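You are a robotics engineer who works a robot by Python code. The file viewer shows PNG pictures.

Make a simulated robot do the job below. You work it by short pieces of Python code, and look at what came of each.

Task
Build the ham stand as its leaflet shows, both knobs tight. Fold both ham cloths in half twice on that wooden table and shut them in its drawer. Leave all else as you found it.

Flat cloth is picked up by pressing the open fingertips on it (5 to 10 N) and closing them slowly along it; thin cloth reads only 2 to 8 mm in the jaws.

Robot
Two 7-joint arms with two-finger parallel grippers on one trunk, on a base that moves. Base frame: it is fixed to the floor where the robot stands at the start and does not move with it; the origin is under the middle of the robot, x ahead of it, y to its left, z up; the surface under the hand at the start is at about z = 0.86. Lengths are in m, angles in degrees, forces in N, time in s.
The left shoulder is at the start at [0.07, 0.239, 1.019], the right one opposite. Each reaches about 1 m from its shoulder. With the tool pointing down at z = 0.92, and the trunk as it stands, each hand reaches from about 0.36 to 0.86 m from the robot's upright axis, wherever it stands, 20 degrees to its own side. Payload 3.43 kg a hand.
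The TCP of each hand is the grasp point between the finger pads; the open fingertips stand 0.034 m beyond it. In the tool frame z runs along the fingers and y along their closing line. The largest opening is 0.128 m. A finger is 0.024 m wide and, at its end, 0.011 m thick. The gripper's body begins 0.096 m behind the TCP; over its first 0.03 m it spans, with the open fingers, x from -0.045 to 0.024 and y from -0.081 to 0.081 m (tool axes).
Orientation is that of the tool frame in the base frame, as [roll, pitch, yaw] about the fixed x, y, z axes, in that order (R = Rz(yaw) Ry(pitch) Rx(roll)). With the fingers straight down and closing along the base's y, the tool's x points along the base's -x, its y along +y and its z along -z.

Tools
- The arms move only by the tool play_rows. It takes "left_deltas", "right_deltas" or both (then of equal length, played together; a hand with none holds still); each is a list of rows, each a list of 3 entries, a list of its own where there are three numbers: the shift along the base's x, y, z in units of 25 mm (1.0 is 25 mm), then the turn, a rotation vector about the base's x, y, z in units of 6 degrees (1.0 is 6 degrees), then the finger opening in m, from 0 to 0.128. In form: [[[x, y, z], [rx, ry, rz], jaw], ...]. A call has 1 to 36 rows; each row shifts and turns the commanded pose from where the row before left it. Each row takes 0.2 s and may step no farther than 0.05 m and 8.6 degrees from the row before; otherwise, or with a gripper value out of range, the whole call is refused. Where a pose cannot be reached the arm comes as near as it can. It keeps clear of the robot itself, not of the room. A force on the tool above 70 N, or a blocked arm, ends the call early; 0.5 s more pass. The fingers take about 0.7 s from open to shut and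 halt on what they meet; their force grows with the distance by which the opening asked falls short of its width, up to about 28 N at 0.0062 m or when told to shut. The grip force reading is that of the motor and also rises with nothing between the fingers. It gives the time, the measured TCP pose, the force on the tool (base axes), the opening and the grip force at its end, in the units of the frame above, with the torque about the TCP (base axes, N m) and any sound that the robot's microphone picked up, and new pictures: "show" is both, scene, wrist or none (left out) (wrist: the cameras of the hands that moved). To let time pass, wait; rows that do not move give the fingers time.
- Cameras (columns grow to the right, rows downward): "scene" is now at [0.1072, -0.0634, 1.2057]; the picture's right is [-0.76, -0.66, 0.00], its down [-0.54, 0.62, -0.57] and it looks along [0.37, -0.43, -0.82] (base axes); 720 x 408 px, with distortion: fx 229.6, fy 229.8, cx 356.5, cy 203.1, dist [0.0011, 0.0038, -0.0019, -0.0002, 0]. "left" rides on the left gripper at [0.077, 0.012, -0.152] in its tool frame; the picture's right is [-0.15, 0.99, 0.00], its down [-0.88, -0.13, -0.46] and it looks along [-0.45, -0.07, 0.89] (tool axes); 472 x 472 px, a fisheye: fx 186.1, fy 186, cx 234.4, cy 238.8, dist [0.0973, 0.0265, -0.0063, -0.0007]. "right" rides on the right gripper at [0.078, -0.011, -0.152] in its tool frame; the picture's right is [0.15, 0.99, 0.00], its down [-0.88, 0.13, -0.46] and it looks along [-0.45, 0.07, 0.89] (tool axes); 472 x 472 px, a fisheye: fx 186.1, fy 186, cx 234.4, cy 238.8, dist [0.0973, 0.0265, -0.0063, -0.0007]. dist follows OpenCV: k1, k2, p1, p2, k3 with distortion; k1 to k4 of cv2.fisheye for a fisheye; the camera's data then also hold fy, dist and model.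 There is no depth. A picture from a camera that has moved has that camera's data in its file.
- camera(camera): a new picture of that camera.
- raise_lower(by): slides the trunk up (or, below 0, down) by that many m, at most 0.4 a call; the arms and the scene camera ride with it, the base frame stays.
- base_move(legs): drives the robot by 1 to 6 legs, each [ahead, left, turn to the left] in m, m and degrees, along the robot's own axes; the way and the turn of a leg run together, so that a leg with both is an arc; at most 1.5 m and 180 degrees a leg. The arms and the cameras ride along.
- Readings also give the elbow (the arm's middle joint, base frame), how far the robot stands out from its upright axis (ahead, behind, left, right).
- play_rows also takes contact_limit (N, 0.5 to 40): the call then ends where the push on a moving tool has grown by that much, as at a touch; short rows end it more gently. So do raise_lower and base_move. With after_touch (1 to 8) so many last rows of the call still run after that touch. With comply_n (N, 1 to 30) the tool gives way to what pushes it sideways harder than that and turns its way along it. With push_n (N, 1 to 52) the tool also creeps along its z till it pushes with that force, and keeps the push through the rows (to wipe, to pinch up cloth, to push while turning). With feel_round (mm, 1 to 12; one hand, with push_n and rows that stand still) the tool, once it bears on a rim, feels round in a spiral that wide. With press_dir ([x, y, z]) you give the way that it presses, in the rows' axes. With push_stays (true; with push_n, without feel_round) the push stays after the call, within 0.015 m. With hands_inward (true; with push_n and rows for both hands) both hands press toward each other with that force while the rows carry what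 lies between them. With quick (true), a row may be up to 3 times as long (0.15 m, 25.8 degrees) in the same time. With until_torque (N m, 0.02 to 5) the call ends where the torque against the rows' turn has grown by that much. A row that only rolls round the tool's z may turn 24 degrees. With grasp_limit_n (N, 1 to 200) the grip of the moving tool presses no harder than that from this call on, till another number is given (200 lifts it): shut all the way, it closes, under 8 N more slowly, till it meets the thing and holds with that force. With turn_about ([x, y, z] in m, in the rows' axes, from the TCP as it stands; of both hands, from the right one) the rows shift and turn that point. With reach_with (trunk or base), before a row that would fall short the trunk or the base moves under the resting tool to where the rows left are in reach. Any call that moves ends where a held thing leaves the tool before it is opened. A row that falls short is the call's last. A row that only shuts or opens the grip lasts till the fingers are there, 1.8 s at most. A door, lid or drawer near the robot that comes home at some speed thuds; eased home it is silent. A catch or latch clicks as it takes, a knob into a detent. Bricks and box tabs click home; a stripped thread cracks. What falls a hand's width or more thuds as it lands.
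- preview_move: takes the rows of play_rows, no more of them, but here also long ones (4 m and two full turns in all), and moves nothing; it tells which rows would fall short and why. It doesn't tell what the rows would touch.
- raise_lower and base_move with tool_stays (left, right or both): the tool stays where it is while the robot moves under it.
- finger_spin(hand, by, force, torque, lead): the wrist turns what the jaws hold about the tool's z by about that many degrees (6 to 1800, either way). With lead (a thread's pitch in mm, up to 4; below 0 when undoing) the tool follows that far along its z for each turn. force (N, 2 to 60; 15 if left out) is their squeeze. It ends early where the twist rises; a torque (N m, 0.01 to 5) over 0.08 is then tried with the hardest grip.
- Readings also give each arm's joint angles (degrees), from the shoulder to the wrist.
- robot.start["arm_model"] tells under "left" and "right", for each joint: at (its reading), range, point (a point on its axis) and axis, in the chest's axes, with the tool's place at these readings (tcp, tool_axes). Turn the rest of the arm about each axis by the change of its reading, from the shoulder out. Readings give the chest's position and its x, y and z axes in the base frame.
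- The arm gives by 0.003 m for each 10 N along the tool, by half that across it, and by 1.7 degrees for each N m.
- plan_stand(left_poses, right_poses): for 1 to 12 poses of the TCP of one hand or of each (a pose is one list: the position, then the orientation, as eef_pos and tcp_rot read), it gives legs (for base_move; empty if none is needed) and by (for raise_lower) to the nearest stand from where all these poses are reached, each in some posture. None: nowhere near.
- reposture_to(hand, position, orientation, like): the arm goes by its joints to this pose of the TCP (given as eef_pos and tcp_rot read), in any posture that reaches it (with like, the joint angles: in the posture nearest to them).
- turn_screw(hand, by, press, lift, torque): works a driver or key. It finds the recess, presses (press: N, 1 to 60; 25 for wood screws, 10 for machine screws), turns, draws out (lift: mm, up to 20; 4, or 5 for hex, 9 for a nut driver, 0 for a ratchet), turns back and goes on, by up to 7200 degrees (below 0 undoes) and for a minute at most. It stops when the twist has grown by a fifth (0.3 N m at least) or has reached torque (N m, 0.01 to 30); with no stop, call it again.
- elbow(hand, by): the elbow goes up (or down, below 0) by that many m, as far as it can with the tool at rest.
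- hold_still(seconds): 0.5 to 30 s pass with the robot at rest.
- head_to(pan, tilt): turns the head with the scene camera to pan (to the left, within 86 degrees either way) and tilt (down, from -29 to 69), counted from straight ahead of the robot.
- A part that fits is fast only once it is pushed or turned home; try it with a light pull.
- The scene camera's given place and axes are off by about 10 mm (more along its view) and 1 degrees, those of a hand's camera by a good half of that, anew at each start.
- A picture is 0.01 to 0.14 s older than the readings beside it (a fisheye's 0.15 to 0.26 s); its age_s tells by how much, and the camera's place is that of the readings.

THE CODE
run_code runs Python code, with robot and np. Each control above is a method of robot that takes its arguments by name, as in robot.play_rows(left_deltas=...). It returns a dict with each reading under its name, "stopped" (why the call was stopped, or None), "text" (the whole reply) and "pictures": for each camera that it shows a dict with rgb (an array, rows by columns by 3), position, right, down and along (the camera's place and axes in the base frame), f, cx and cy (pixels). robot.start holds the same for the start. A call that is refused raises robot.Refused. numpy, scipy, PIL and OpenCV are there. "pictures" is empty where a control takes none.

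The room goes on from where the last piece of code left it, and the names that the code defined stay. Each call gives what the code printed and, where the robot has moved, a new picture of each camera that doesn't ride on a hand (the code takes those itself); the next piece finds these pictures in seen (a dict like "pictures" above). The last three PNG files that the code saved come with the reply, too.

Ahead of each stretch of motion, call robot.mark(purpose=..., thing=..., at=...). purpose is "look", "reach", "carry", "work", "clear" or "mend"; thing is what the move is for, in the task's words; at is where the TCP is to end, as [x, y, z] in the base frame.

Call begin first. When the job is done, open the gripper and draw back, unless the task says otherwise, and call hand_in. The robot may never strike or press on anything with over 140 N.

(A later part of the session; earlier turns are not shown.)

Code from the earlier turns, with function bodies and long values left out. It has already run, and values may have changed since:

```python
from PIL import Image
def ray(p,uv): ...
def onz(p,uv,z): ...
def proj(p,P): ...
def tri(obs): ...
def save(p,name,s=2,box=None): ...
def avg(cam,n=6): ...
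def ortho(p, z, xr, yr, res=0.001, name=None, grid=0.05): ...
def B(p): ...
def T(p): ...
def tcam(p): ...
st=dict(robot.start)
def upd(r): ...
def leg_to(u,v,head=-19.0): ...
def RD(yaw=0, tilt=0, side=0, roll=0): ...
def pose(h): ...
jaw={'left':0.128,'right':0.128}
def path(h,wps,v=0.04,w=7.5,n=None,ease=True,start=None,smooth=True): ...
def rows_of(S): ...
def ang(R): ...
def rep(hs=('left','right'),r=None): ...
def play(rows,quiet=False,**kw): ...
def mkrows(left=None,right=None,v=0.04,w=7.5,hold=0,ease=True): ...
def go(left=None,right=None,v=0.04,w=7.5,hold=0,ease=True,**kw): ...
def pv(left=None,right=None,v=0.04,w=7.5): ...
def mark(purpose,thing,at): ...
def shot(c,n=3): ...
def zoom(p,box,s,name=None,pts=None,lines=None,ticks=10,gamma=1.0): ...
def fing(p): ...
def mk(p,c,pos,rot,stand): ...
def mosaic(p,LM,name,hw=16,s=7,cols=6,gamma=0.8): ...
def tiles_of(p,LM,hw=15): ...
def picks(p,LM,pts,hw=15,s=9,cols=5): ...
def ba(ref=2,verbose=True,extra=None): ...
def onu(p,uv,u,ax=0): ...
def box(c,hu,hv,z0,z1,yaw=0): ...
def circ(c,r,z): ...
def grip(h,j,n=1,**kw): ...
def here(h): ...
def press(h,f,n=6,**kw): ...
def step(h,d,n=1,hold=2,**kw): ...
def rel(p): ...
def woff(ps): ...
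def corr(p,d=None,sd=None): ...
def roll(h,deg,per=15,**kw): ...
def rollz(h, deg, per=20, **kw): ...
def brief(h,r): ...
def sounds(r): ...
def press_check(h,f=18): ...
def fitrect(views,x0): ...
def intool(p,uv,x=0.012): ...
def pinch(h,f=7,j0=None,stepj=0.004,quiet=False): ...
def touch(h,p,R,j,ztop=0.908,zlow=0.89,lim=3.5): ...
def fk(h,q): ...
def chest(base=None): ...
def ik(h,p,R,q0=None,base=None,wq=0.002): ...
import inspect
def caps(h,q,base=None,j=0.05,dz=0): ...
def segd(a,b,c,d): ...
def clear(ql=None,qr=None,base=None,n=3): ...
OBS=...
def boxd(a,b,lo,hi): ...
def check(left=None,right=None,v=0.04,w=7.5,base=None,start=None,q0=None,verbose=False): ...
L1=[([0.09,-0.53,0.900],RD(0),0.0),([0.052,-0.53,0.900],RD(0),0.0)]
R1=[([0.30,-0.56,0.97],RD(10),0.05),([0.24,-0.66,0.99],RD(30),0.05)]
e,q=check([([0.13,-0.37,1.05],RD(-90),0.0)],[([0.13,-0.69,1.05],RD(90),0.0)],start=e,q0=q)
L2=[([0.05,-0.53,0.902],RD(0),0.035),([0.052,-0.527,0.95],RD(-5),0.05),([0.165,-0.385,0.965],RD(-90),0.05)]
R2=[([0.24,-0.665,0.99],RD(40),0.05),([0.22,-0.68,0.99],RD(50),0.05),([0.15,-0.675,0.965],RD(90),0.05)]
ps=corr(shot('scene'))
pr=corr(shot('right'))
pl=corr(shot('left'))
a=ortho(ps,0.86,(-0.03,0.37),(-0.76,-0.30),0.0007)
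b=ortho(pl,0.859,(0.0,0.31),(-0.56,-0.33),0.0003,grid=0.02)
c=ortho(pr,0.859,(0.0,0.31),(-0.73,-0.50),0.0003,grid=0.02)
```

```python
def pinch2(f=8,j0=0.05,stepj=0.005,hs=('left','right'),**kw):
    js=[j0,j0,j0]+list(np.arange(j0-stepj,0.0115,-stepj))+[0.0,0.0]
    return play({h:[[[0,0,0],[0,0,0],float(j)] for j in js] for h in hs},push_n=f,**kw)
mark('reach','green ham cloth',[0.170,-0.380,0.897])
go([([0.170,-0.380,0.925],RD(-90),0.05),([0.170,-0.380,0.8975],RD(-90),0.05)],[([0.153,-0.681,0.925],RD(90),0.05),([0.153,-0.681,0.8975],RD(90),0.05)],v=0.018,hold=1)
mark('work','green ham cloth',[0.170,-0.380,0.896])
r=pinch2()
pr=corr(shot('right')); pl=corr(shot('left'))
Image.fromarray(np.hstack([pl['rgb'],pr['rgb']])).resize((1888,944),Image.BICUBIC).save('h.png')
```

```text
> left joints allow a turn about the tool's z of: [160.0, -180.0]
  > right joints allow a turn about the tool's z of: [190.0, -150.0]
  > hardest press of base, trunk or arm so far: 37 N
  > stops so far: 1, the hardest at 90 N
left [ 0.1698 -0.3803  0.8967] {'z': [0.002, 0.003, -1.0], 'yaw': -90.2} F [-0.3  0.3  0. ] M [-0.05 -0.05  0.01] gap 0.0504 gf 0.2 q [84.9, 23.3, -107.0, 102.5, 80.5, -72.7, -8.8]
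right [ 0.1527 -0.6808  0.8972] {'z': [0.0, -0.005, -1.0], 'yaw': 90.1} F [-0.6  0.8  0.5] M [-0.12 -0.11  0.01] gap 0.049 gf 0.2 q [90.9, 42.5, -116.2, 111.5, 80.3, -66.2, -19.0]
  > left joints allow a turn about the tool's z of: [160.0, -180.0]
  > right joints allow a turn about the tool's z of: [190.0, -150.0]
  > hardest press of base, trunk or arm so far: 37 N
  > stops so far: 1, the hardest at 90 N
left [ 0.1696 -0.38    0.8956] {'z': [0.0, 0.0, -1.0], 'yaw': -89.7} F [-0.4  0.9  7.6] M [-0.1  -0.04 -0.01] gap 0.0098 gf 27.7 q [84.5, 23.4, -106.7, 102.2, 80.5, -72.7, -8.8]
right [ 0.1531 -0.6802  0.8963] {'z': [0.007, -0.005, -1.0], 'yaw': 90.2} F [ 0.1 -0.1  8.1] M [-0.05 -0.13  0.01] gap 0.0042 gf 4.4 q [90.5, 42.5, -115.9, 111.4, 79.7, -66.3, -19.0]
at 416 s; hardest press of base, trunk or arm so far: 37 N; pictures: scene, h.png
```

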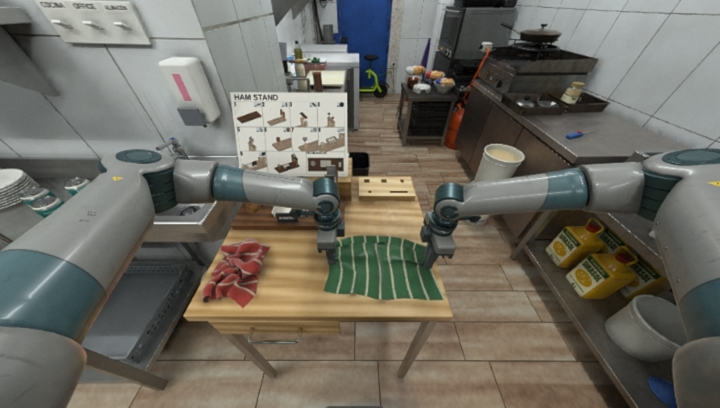

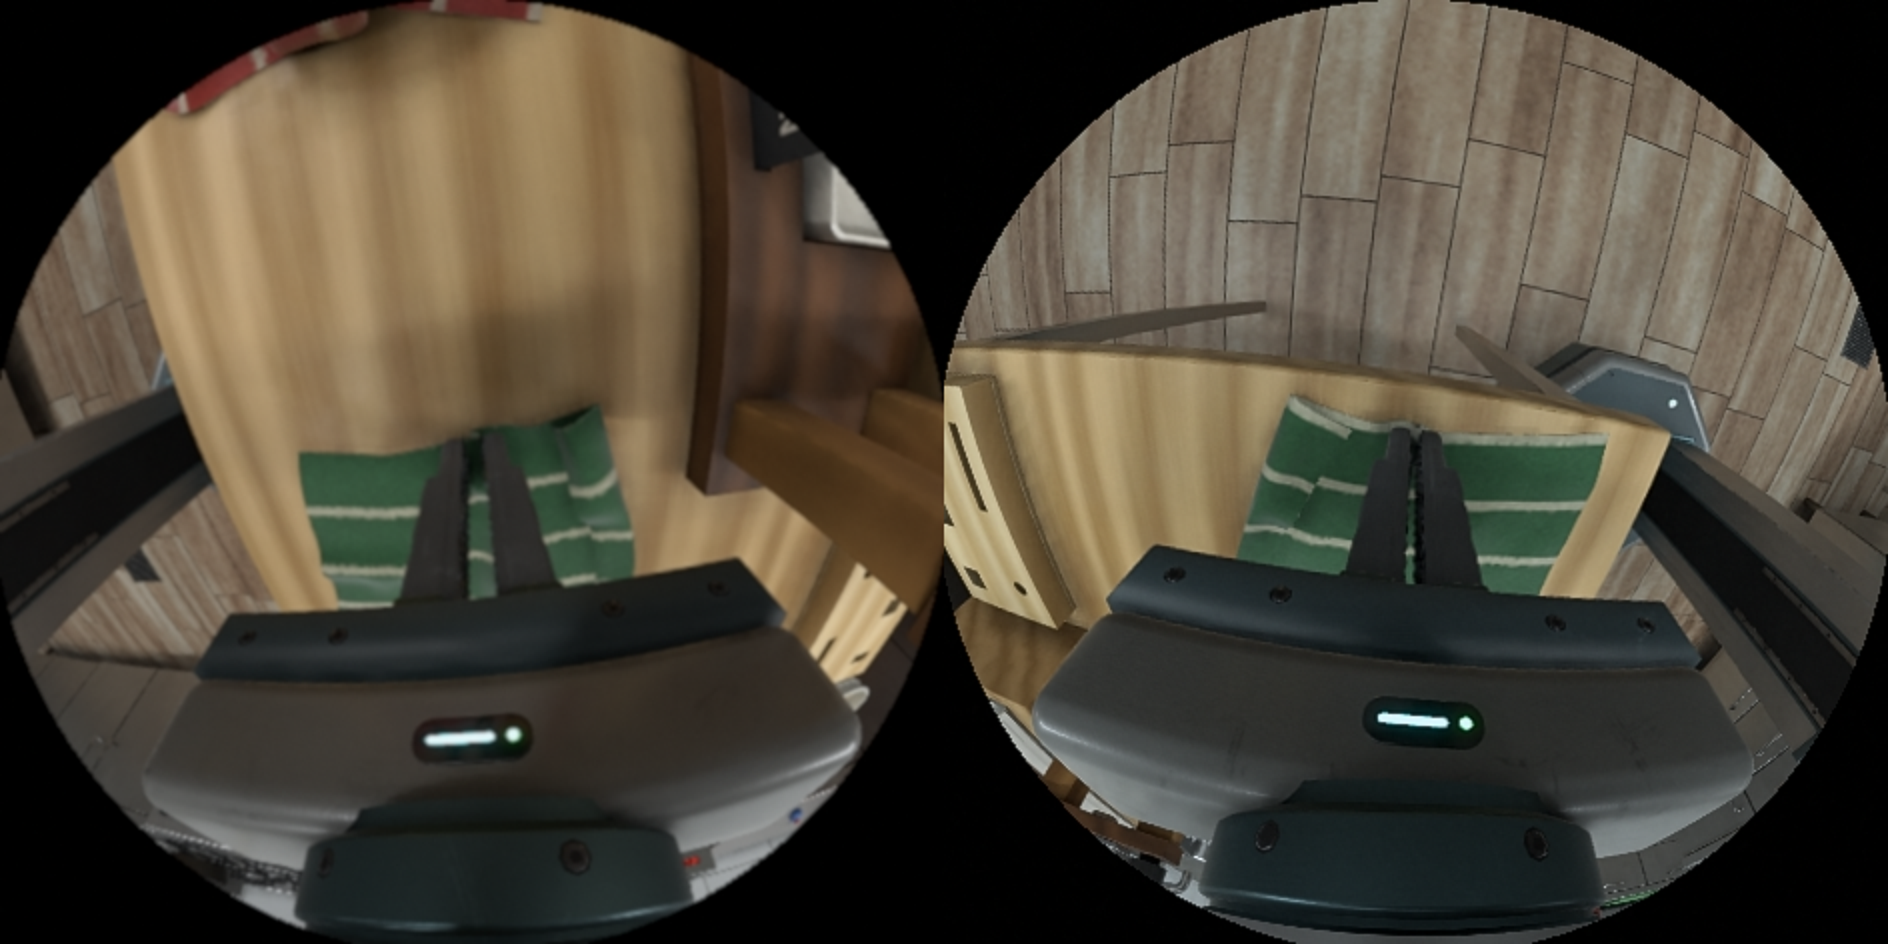

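```python
mark('work','green ham cloth',[0.10,-0.325,1.06])
Lw=[([0.165,-0.374,0.93],RD(-90),0.0),([0.10,-0.325,1.06],RD(-90),0.0)]
Rw=[([0.152,-0.682,0.93],RD(90),0.0),([0.10,-0.648,1.06],RD(90),0.0)]
check(Lw,Rw)
r=go(Lw,Rw,v=0.03,hold=3)
ps=corr(shot('scene')); pr=corr(shot('right')); pl=corr(shot('left'))
Image.fromarray(np.hstack([pl['rgb'],pr['rgb']])).resize((1888,944),Image.BICUBIC).save('h.png')
zoom(ps,(270,190,490,330),6,'z.png',gamma=0.7)
```

```text
6 rows; arms (0.187, 'body', 'body', 0) room (0.034, 'left', 'body', 'post', 0) ik err 0 q [  99.   34. -100.  122.   94.  -82.   -3.] [ 106.   44. -109.  125.   95.  -77.  -12.]
  > left joints allow a turn about the tool's z of: [160.0, -170.0]
  > right joints allow a turn about the tool's z of: [180.0, -160.0]
  > hardest press of base, trunk or arm so far: 37 N
  > stops so far: 1, the hardest at 90 N
left [ 0.1004 -0.3245  1.0568] {'z': [-0.002, 0.0, -1.0], 'yaw': -90.2} F [-0.2  0.2 -0.7] M [-0.05 -0.02  0.01] gap 0.0095 gf 27.6 q [99.6, 34.8, -99.8, 123.0, 94.1, -82.1, -3.0]
right [ 0.0998 -0.6478  1.056 ] {'z': [-0.007, -0.005, -1.0], 'yaw': 89.6} F [ 0.1  0.6 -0.5] M [-0.05  0.03 -0.01] gap 0.0025 gf 28.3 q [106.1, 43.8, -108.6, 125.3, 95.5, -77.8, -10.5]
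at 419 s; hardest press of base, trunk or arm so far: 37 N; pictures: scene, h.png, z.png
```

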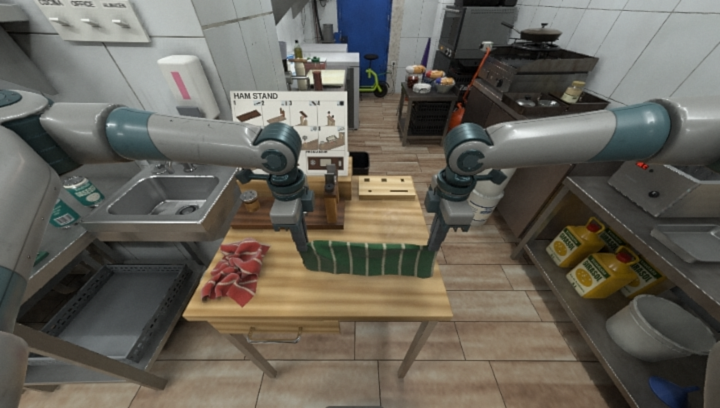

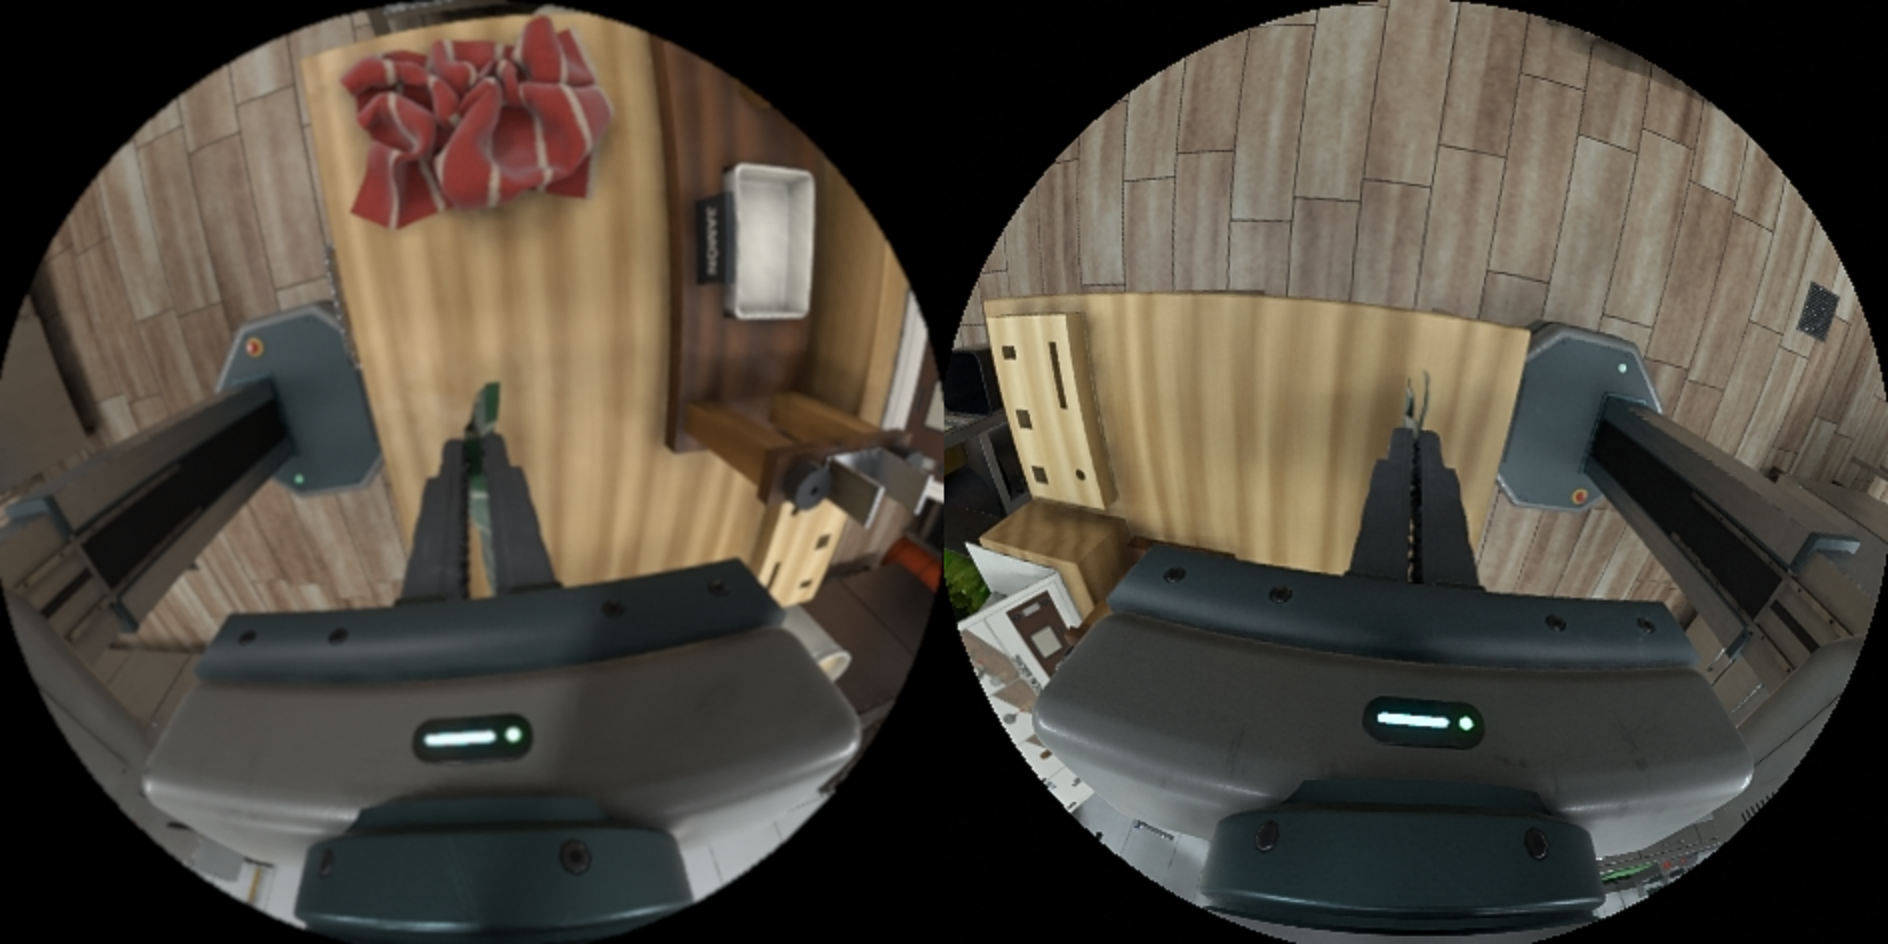

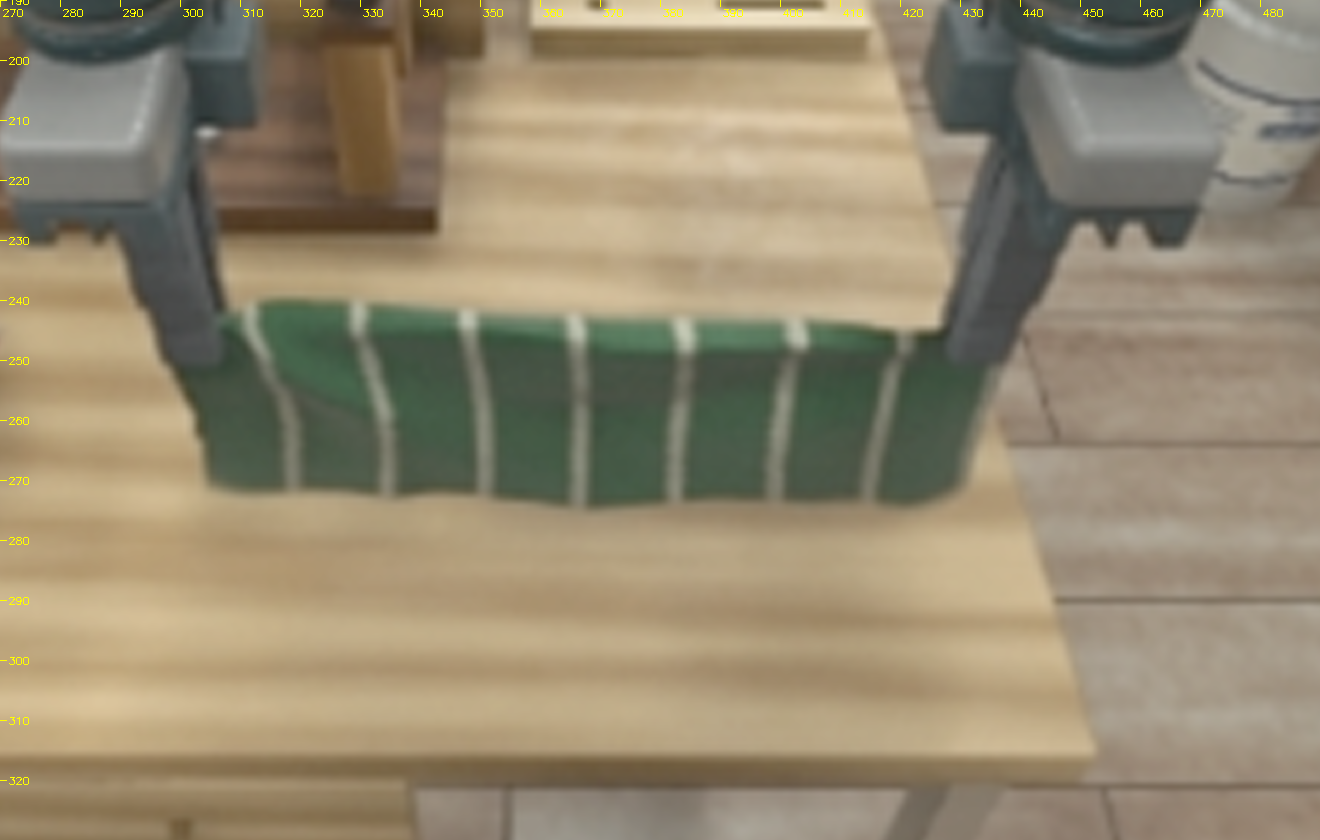

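```python
a=zoom(pl,(205,175,275,305),7,gamma=0.7); b=zoom(pr,(200,175,270,305),7,gamma=0.7)
Image.fromarray(np.hstack([a,b])).save('z.png')
print(onu(ps,[[305,271],[367,274],[428,272]],0.10) if False else '')
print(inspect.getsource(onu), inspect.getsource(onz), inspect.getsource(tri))
```

```text
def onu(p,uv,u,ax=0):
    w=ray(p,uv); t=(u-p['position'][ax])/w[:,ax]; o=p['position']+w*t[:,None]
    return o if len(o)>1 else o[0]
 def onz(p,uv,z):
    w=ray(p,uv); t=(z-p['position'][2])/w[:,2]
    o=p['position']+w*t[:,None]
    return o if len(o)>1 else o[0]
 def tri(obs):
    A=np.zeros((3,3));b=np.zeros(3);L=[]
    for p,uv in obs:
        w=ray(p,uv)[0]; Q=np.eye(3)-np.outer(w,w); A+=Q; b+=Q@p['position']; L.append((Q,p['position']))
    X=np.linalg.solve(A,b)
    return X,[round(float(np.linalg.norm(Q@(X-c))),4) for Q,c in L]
at 419 s; hardest press of base, trunk or arm so far: 37 N; pictures: z.png
```

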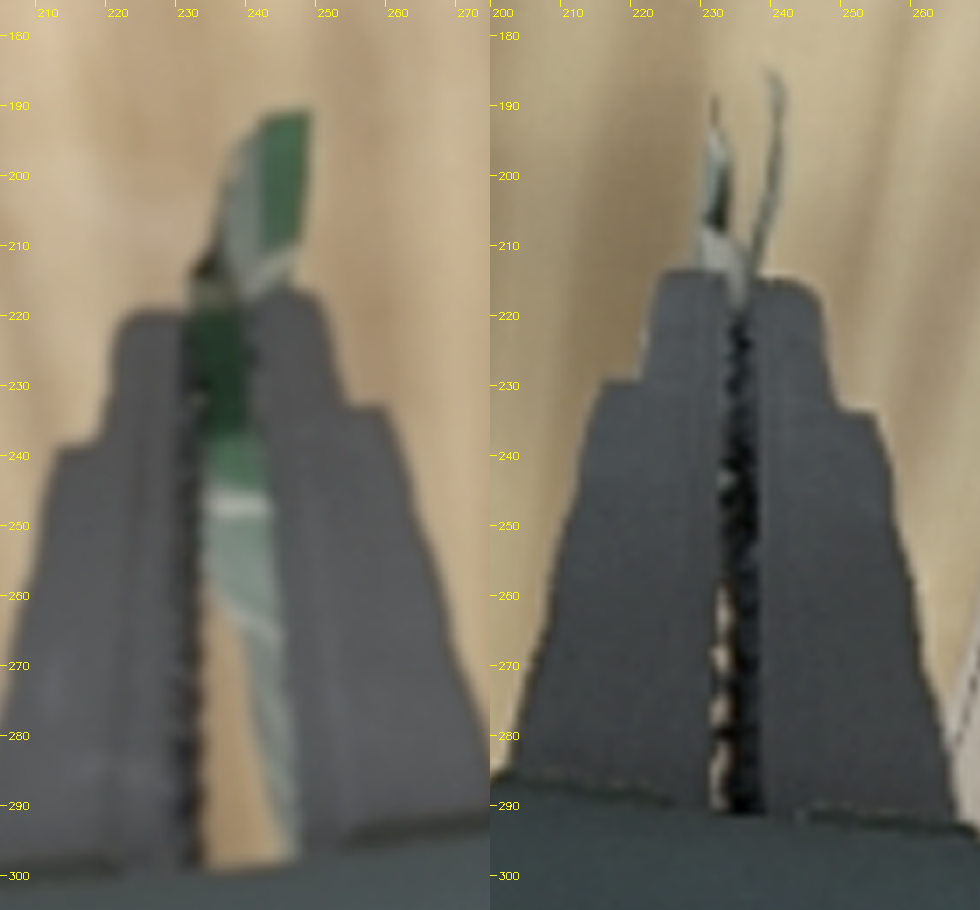

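```python
def RT2(yaw,tilt,side=0): return RD(yaw,tilt,side)
def pair(wps,vl,vr,j=0.0):
    return [([u,vl+dv,z],RD(-90,t),j) for u,dv,z,t in wps],[([u,vr+dv,z],RD(90,t),j) for u,dv,z,t in wps]
W=[(0.0,-0.02,1.05,-15),(-0.025,-0.005,1.01,-23),(-0.025,0,0.96,-25),(0.03,0,0.935,-25),(0.10,0,0.915,-25),(0.17,0,0.906,-25)]
Lw,Rw=pair(W,-0.27,-0.595)
e,q=check(Lw,Rw,v=0.03)
pv(Lw,Rw,v=0.03)
```

```text
15 rows; arms (0.208, 'body', 'body', 1) room (0.032, 'left', 'body', 'post', 15) ik err 0 q [  84.   30. -106.   85.  107.  -86.  -38.] [  87.   26. -111.   84.  111.  -82.  -37.]
15 rows: every row is in reach
at 420 s; hardest press of base, trunk or arm so far: 37 N; pictures: scene
```

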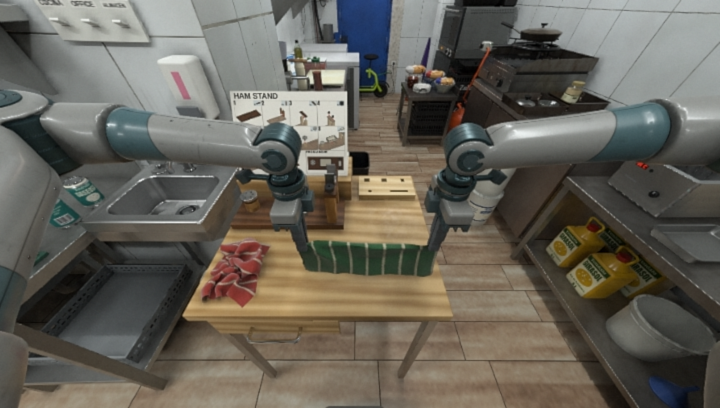

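```python
mark('work','green ham cloth',[0.17,-0.27,0.906])
r=go(Lw,Rw,v=0.025,hold=2)
ps=corr(shot('scene')); pr=corr(shot('right')); pl=corr(shot('left'))
Image.fromarray(np.hstack([pl['rgb'],pr['rgb']])).resize((1888,944),Image.BICUBIC).save('h.png')
a=ortho(ps,0.861,(-0.03,0.25),(-0.68,-0.18),0.0004,'o.png')
```

```text
> left joints allow a turn about the tool's z of: [130.0, -220.0]
  > right joints allow a turn about the tool's z of: [220.0, -130.0]
  > hardest press of base, trunk or arm so far: 37 N
  > stops so far: 1, the hardest at 90 N
left [ 0.1705 -0.2699  0.9061] {'z': [-0.421, 0.001, -0.907], 'yaw': -90.2} F [-1.1  0.2 -0.5] M [-0.08 -0.08  0.04] gap 0.0092 gf 26.4 q [83.0, 30.4, -103.7, 85.8, 105.4, -86.8, -37.1]
right [ 0.1699 -0.5941  0.9057] {'z': [-0.424, 0.003, -0.906], 'yaw': 90.1} F [-0.3  0.2  0.2] M [ 0.01 -0.12  0.01] gap 0.0025 gf 28.1 q [86.9, 25.8, -110.5, 84.7, 110.8, -81.6, -36.1]
at 425 s; hardest press of base, trunk or arm so far: 37 N; pictures: scene, h.png, o.png
```

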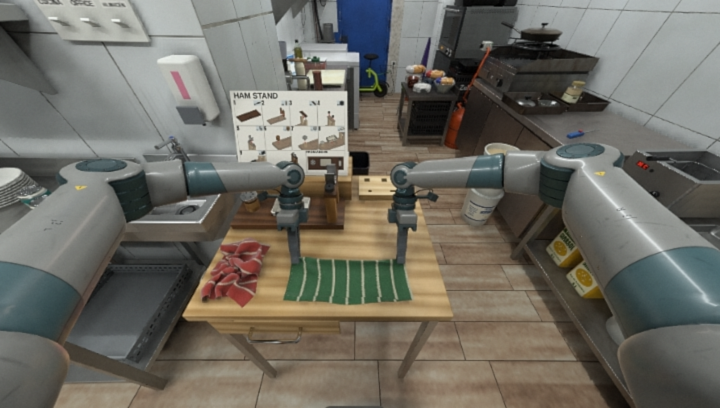

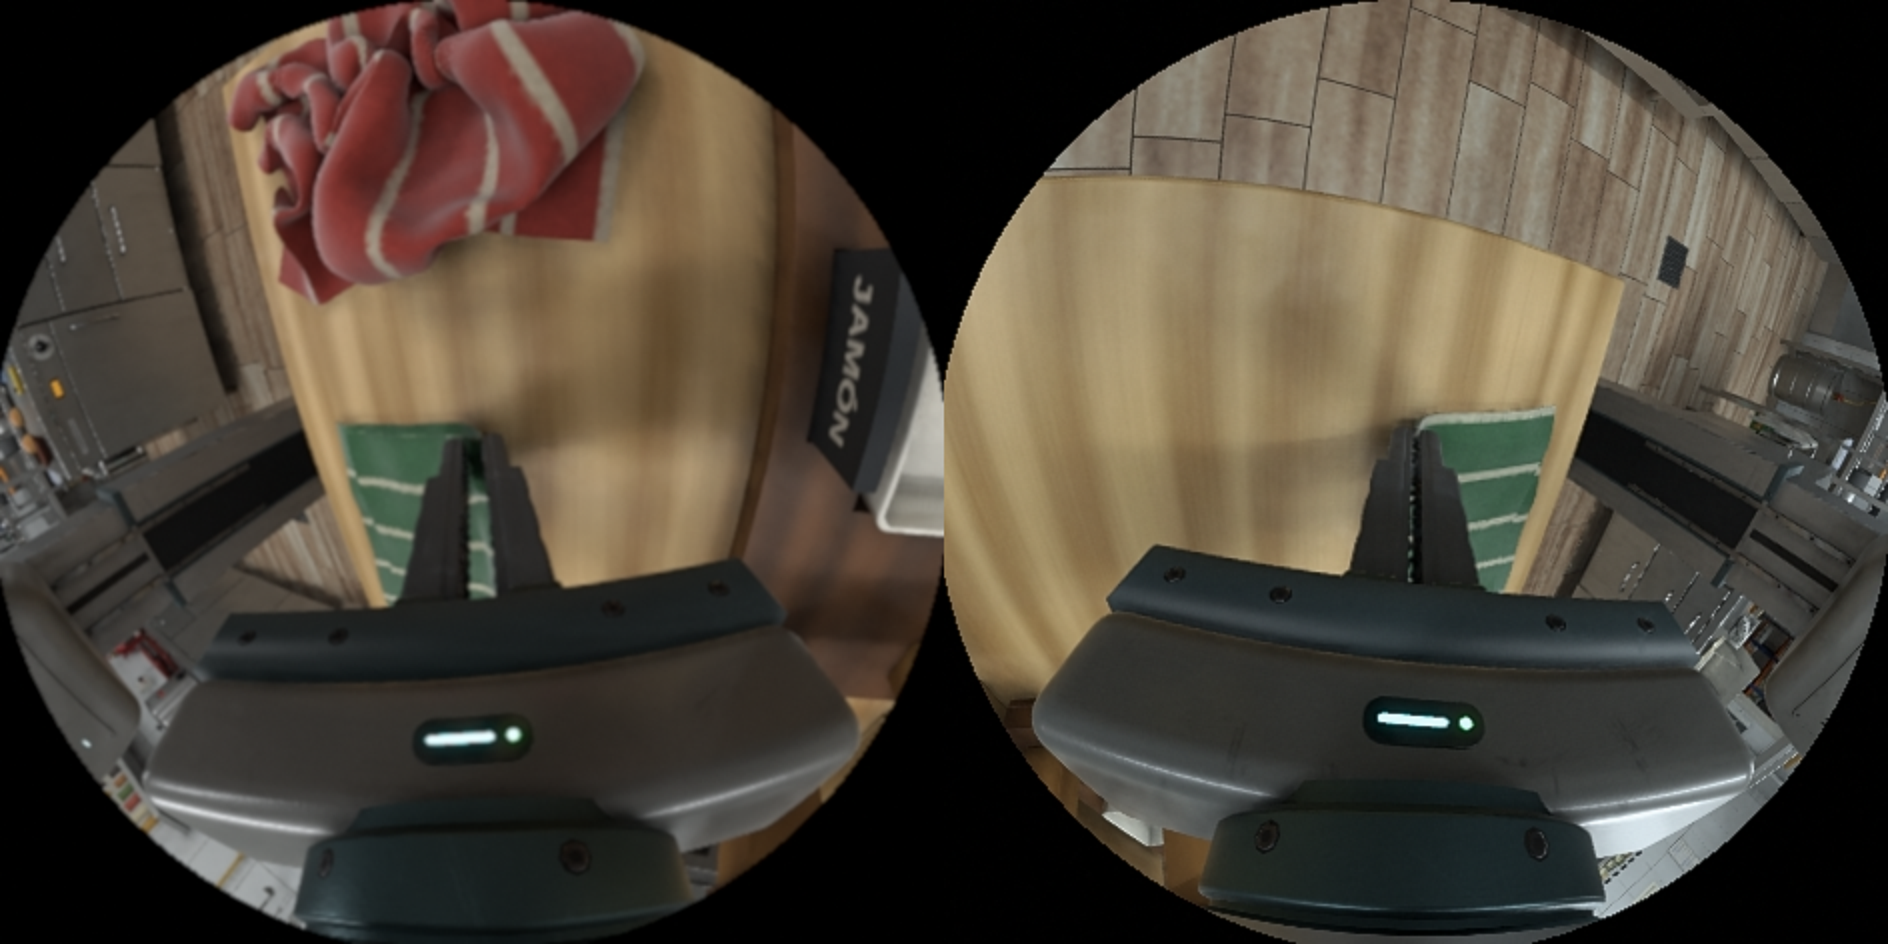

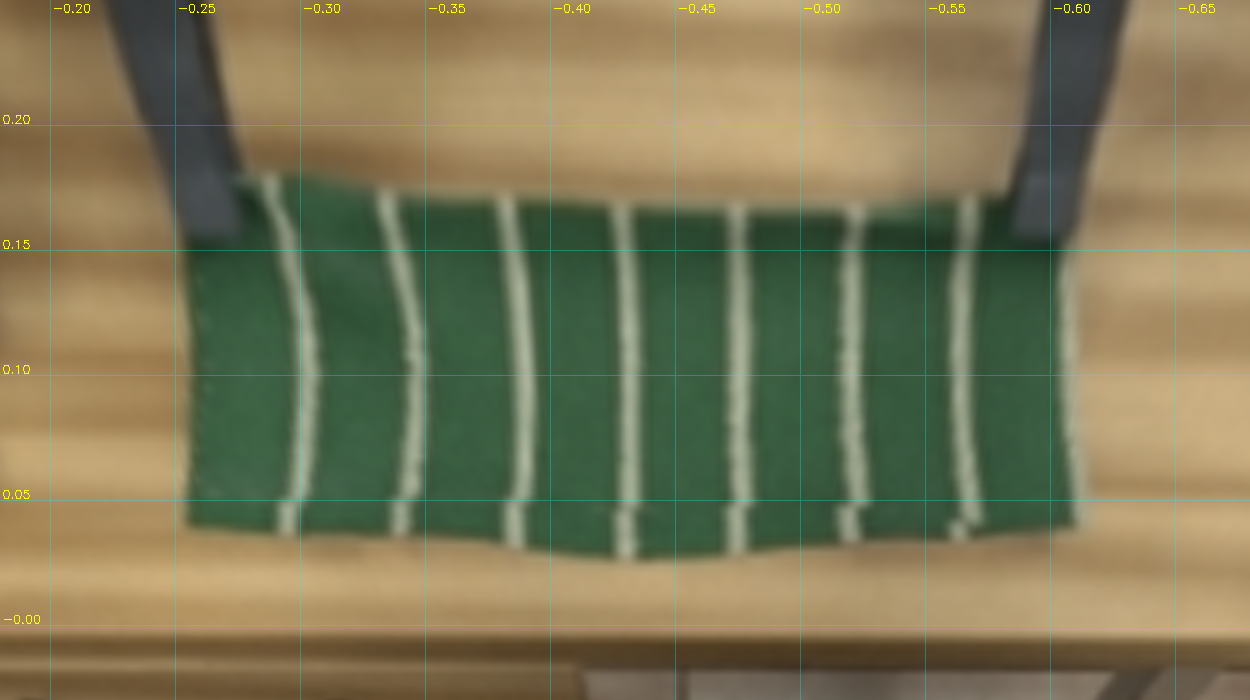

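```python
mark('clear','green ham cloth',[0.20,-0.27,0.95])
play({h:[[[0,0,0],[0,0,0],0.032]] for h in('left','right')},quiet=True)
Lw=[([0.187,-0.268,0.925],RD(-90,-25),0.032),([0.185,-0.25,0.97],RD(-90,-15),0.04),([0.14,-0.20,1.01],RD(-90,0),0.05)]
Rw=[([0.187,-0.595,0.925],RD(90,-25),0.032),([0.185,-0.58,0.965],RD(75,-15),0.04),([0.103,-0.434,0.96],RD(0,0),0.05)]
e,q=check(Lw,Rw)
```

```text
15 rows; arms (0.088, 'body', 'body', 15) room (0.022, 'left', 'body', 'post', 2) ik err 0 q [  96.   49. -104.  118.   89.  -80.  -22.] [ 100.   11. -116.  110.   91.  -64.   97.]
at 425 s; hardest press of base, trunk or arm so far: 37 N; pictures: scene
```

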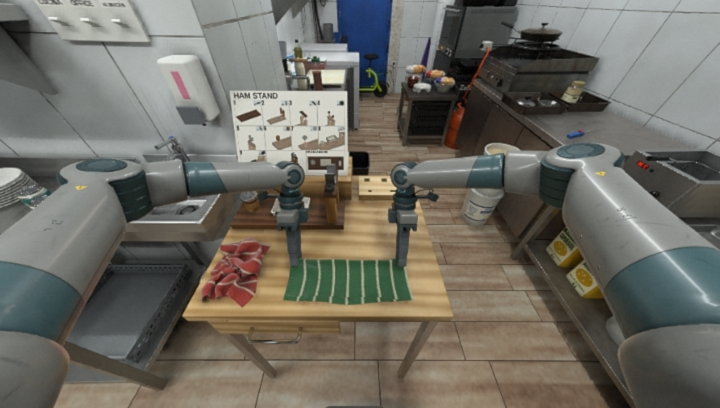

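```python
mark('reach','green ham cloth',[0.103,-0.434,0.96])
Lw=[([0.187,-0.264,0.925],RD(-90,-25),0.032),([0.18,-0.24,0.97],RD(-90,-15),0.04),([0.14,-0.20,1.01],RD(-90,0),0.05)]
r=go(Lw,Rw,hold=2); print(clear())
ps=corr(shot('scene')); pr=corr(shot('right')); pl=corr(shot('left'))
a=ortho(pr,0.861,(-0.02,0.22),(-0.65,-0.21),0.0004,'o.png',grid=0.02)
Image.fromarray(np.hstack([pl['rgb'],pr['rgb']])).resize((1888,944),Image.BICUBIC).save('h.png')
a=ortho(ps,0.861,(-0.03,0.25),(-0.68,-0.18),0.0004,'o2.png')
```

```text
> left joints allow a turn about the tool's z of: [150.0, -190.0]
  > right joints allow a turn about the tool's z of: [90.0, -260.0]
  > hardest press of base, trunk or arm so far: 37 N
  > stops so far: 1, the hardest at 90 N
left [ 0.1399 -0.1998  1.0103] {'z': [0.003, 0.004, -1.0], 'yaw': -89.7} F [ 0.5  0.2 -0.3] M [-0.03  0.09 -0.01] gap 0.0482 gf 0.1 q [95.4, 49.5, -103.0, 118.4, 88.4, -80.6, -21.2]
right [ 0.1026 -0.4337  0.9592] {'z': [0.0, -0.007, -1.0], 'yaw': 0.3} F [-0.   0.1 -0.3] M [-0.02 -0.01  0.  ] gap 0.0493 gf 0.0 q [100.9, 10.0, -117.1, 110.3, 91.8, -63.2, 97.0]
[(0.088, 'body', 'body'), (0.099, 'wrist', 'body'), (0.122, 'f2', 'body')]
at 429 s; hardest press of base, trunk or arm so far: 37 N; pictures: scene, o.png, h.png, o2.png
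```

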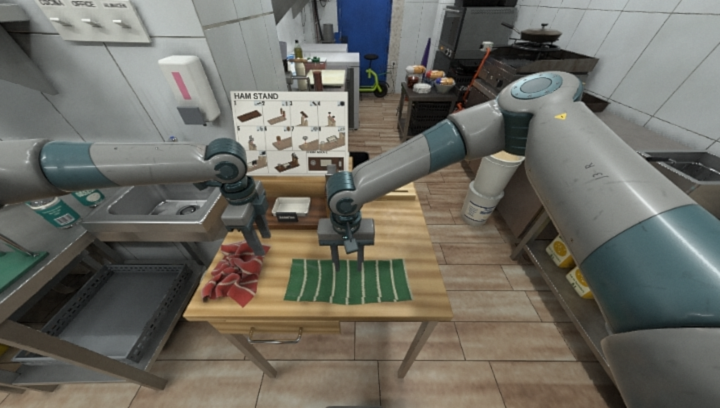

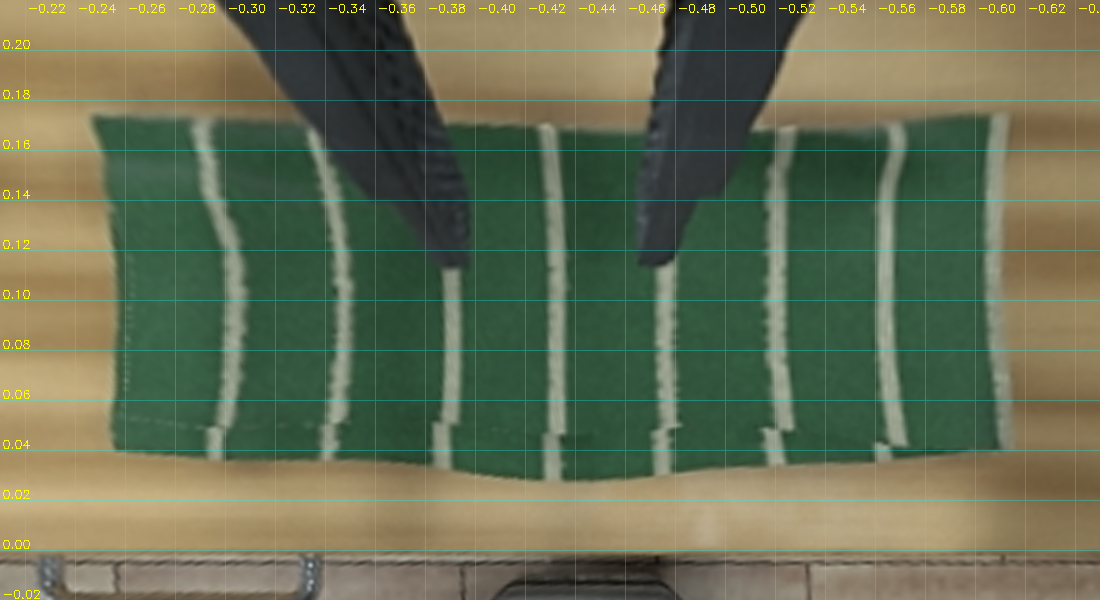

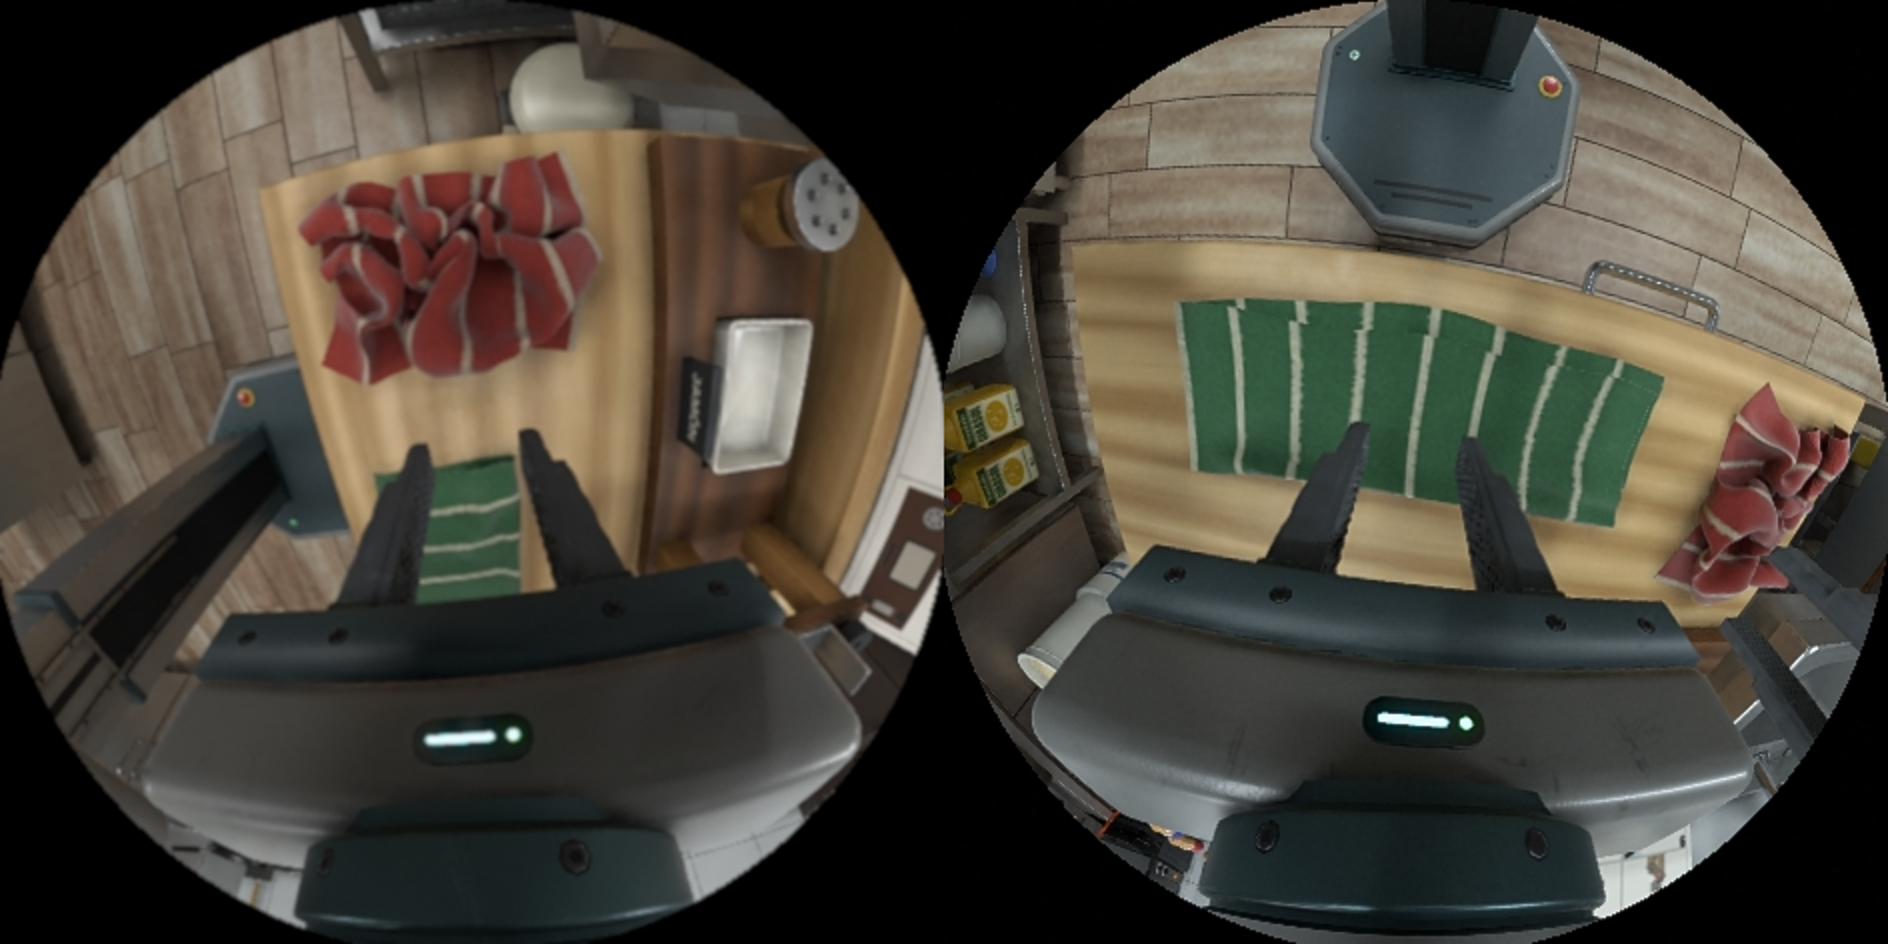

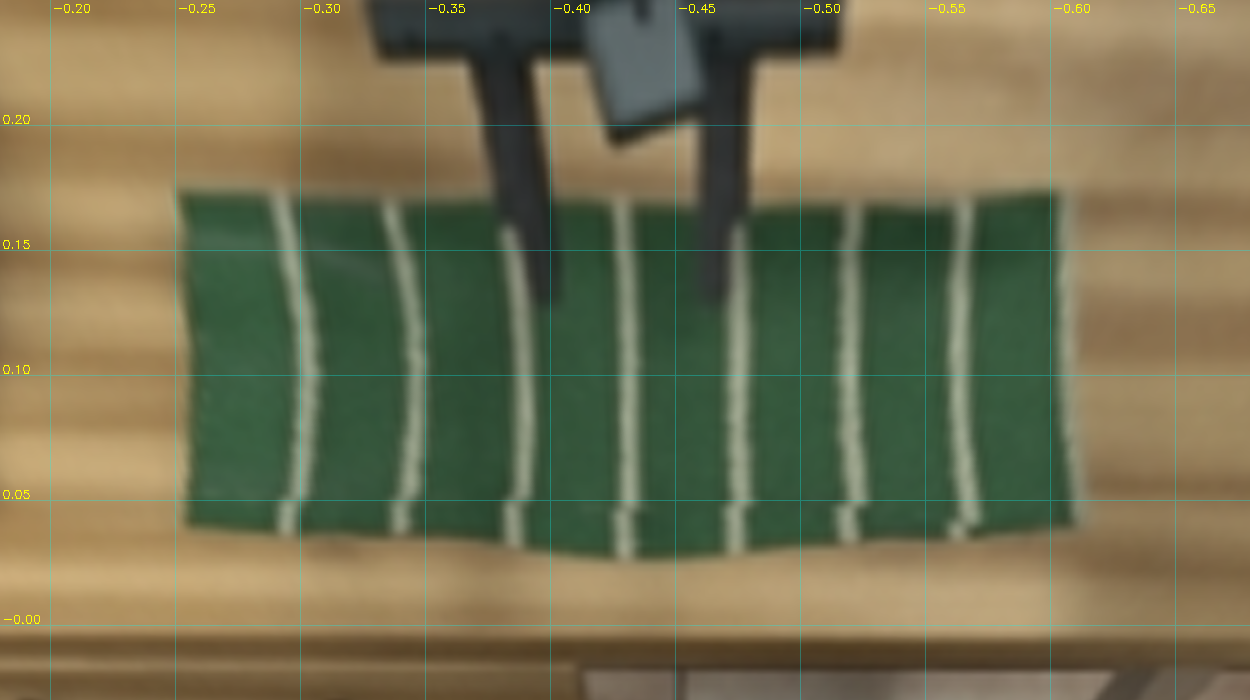

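```python
mark('work','green ham cloth',[0.103,-0.434,0.897])
go(right=[([0.103,-0.434,0.925],RD(0),0.06),([0.103,-0.434,0.8995],RD(0),0.06)],v=0.02,hold=1,quiet=True)
r=pinch2(8,0.06,hs=['right'])
ps=corr(shot('scene')); pr=corr(shot('right')); pl=corr(shot('left'))
a=ortho(pr,0.861,(-0.02,0.22),(-0.65,-0.21),0.0004,'o.png',grid=0.02)
zoom(ps,(270,220,430,320),8,'z.png',gamma=0.7)
```

```text
> right joints allow a turn about the tool's z of: [70.0, -270.0]
  > hardest press of base, trunk or arm so far: 37 N
  > stops so far: 1, the hardest at 90 N
right [ 0.103  -0.4334  0.8969] {'z': [-0.0, -0.0, -1.0], 'yaw': -0.2} F [-1.8 -0.4  7.9] M [-0.06 -0.11 -0.02] gap 0.0034 gf 28.0 q [94.6, 8.8, -120.7, 107.1, 85.1, -60.0, 98.8]
at 436 s; hardest press of base, trunk or arm so far: 37 N; pictures: scene, o.png, z.png
```

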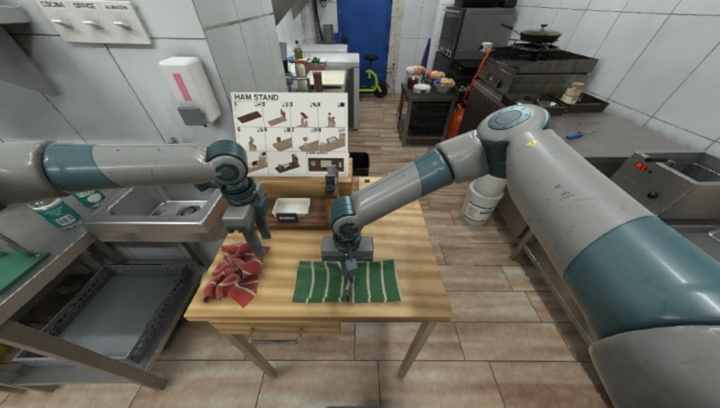

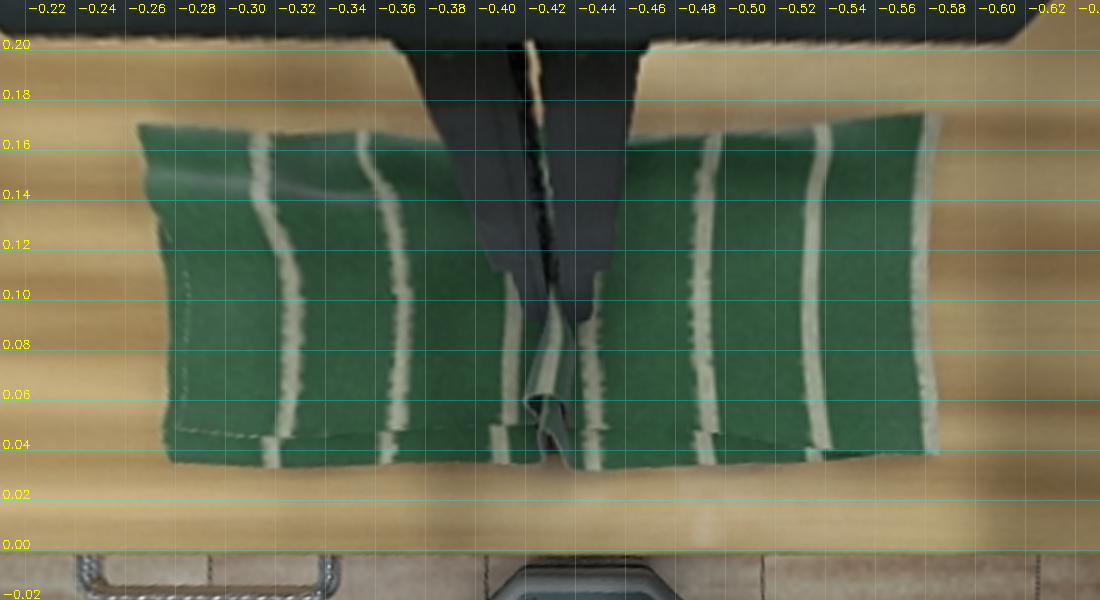

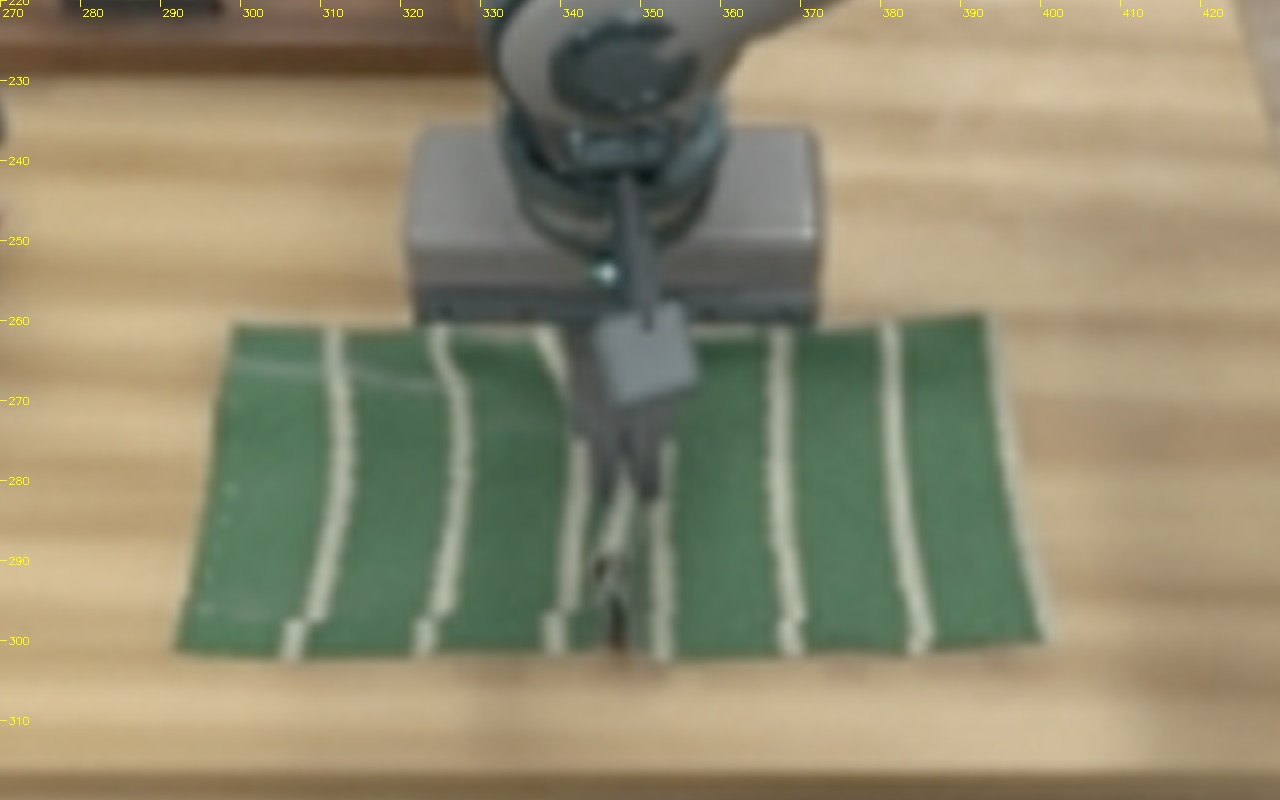

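```python
mark('work','green ham cloth',[0.103,-0.434,1.075])
Rw=[([0.103,-0.434,1.075],RD(0),0.0)]
check(right=Rw)
r=go(right=Rw,v=0.03,hold=3)
ps=corr(shot('scene')); pr=corr(shot('right')); pl=corr(shot('left'))
Image.fromarray(np.hstack([pl['rgb'],pr['rgb']])).resize((1888,944),Image.BICUBIC).save('h.png')
zoom(ps,(270,200,430,320),8,'z.png',gamma=0.7)
```

```text
6 rows; arms (0.08, 'body', 'body', 4) room (0.115, 'right', 'body', 'table', 0) ik err 0 q [  95.    49.4 -103.1  118.2   88.   -80.3  -21.2] [ 109.   13. -109.  111.  103.  -70.   93.]
  > right joints allow a turn about the tool's z of: [110.0, -260.0]
  > hardest press of base, trunk or arm so far: 37 N
  > stops so far: 1, the hardest at 90 N
right [ 0.1028 -0.4343  1.0719] {'z': [0.002, 0.002, -1.0], 'yaw': -0.2} F [-0.2  0.3 -0.6] M [-0.04 -0.04 -0.01] gap 0.0031 gf 28.2 q [109.5, 13.1, -109.2, 112.1, 102.7, -69.8, 93.9]
at 439 s; hardest press of base, trunk or arm so far: 37 N; pictures: scene, h.png, z.png
```

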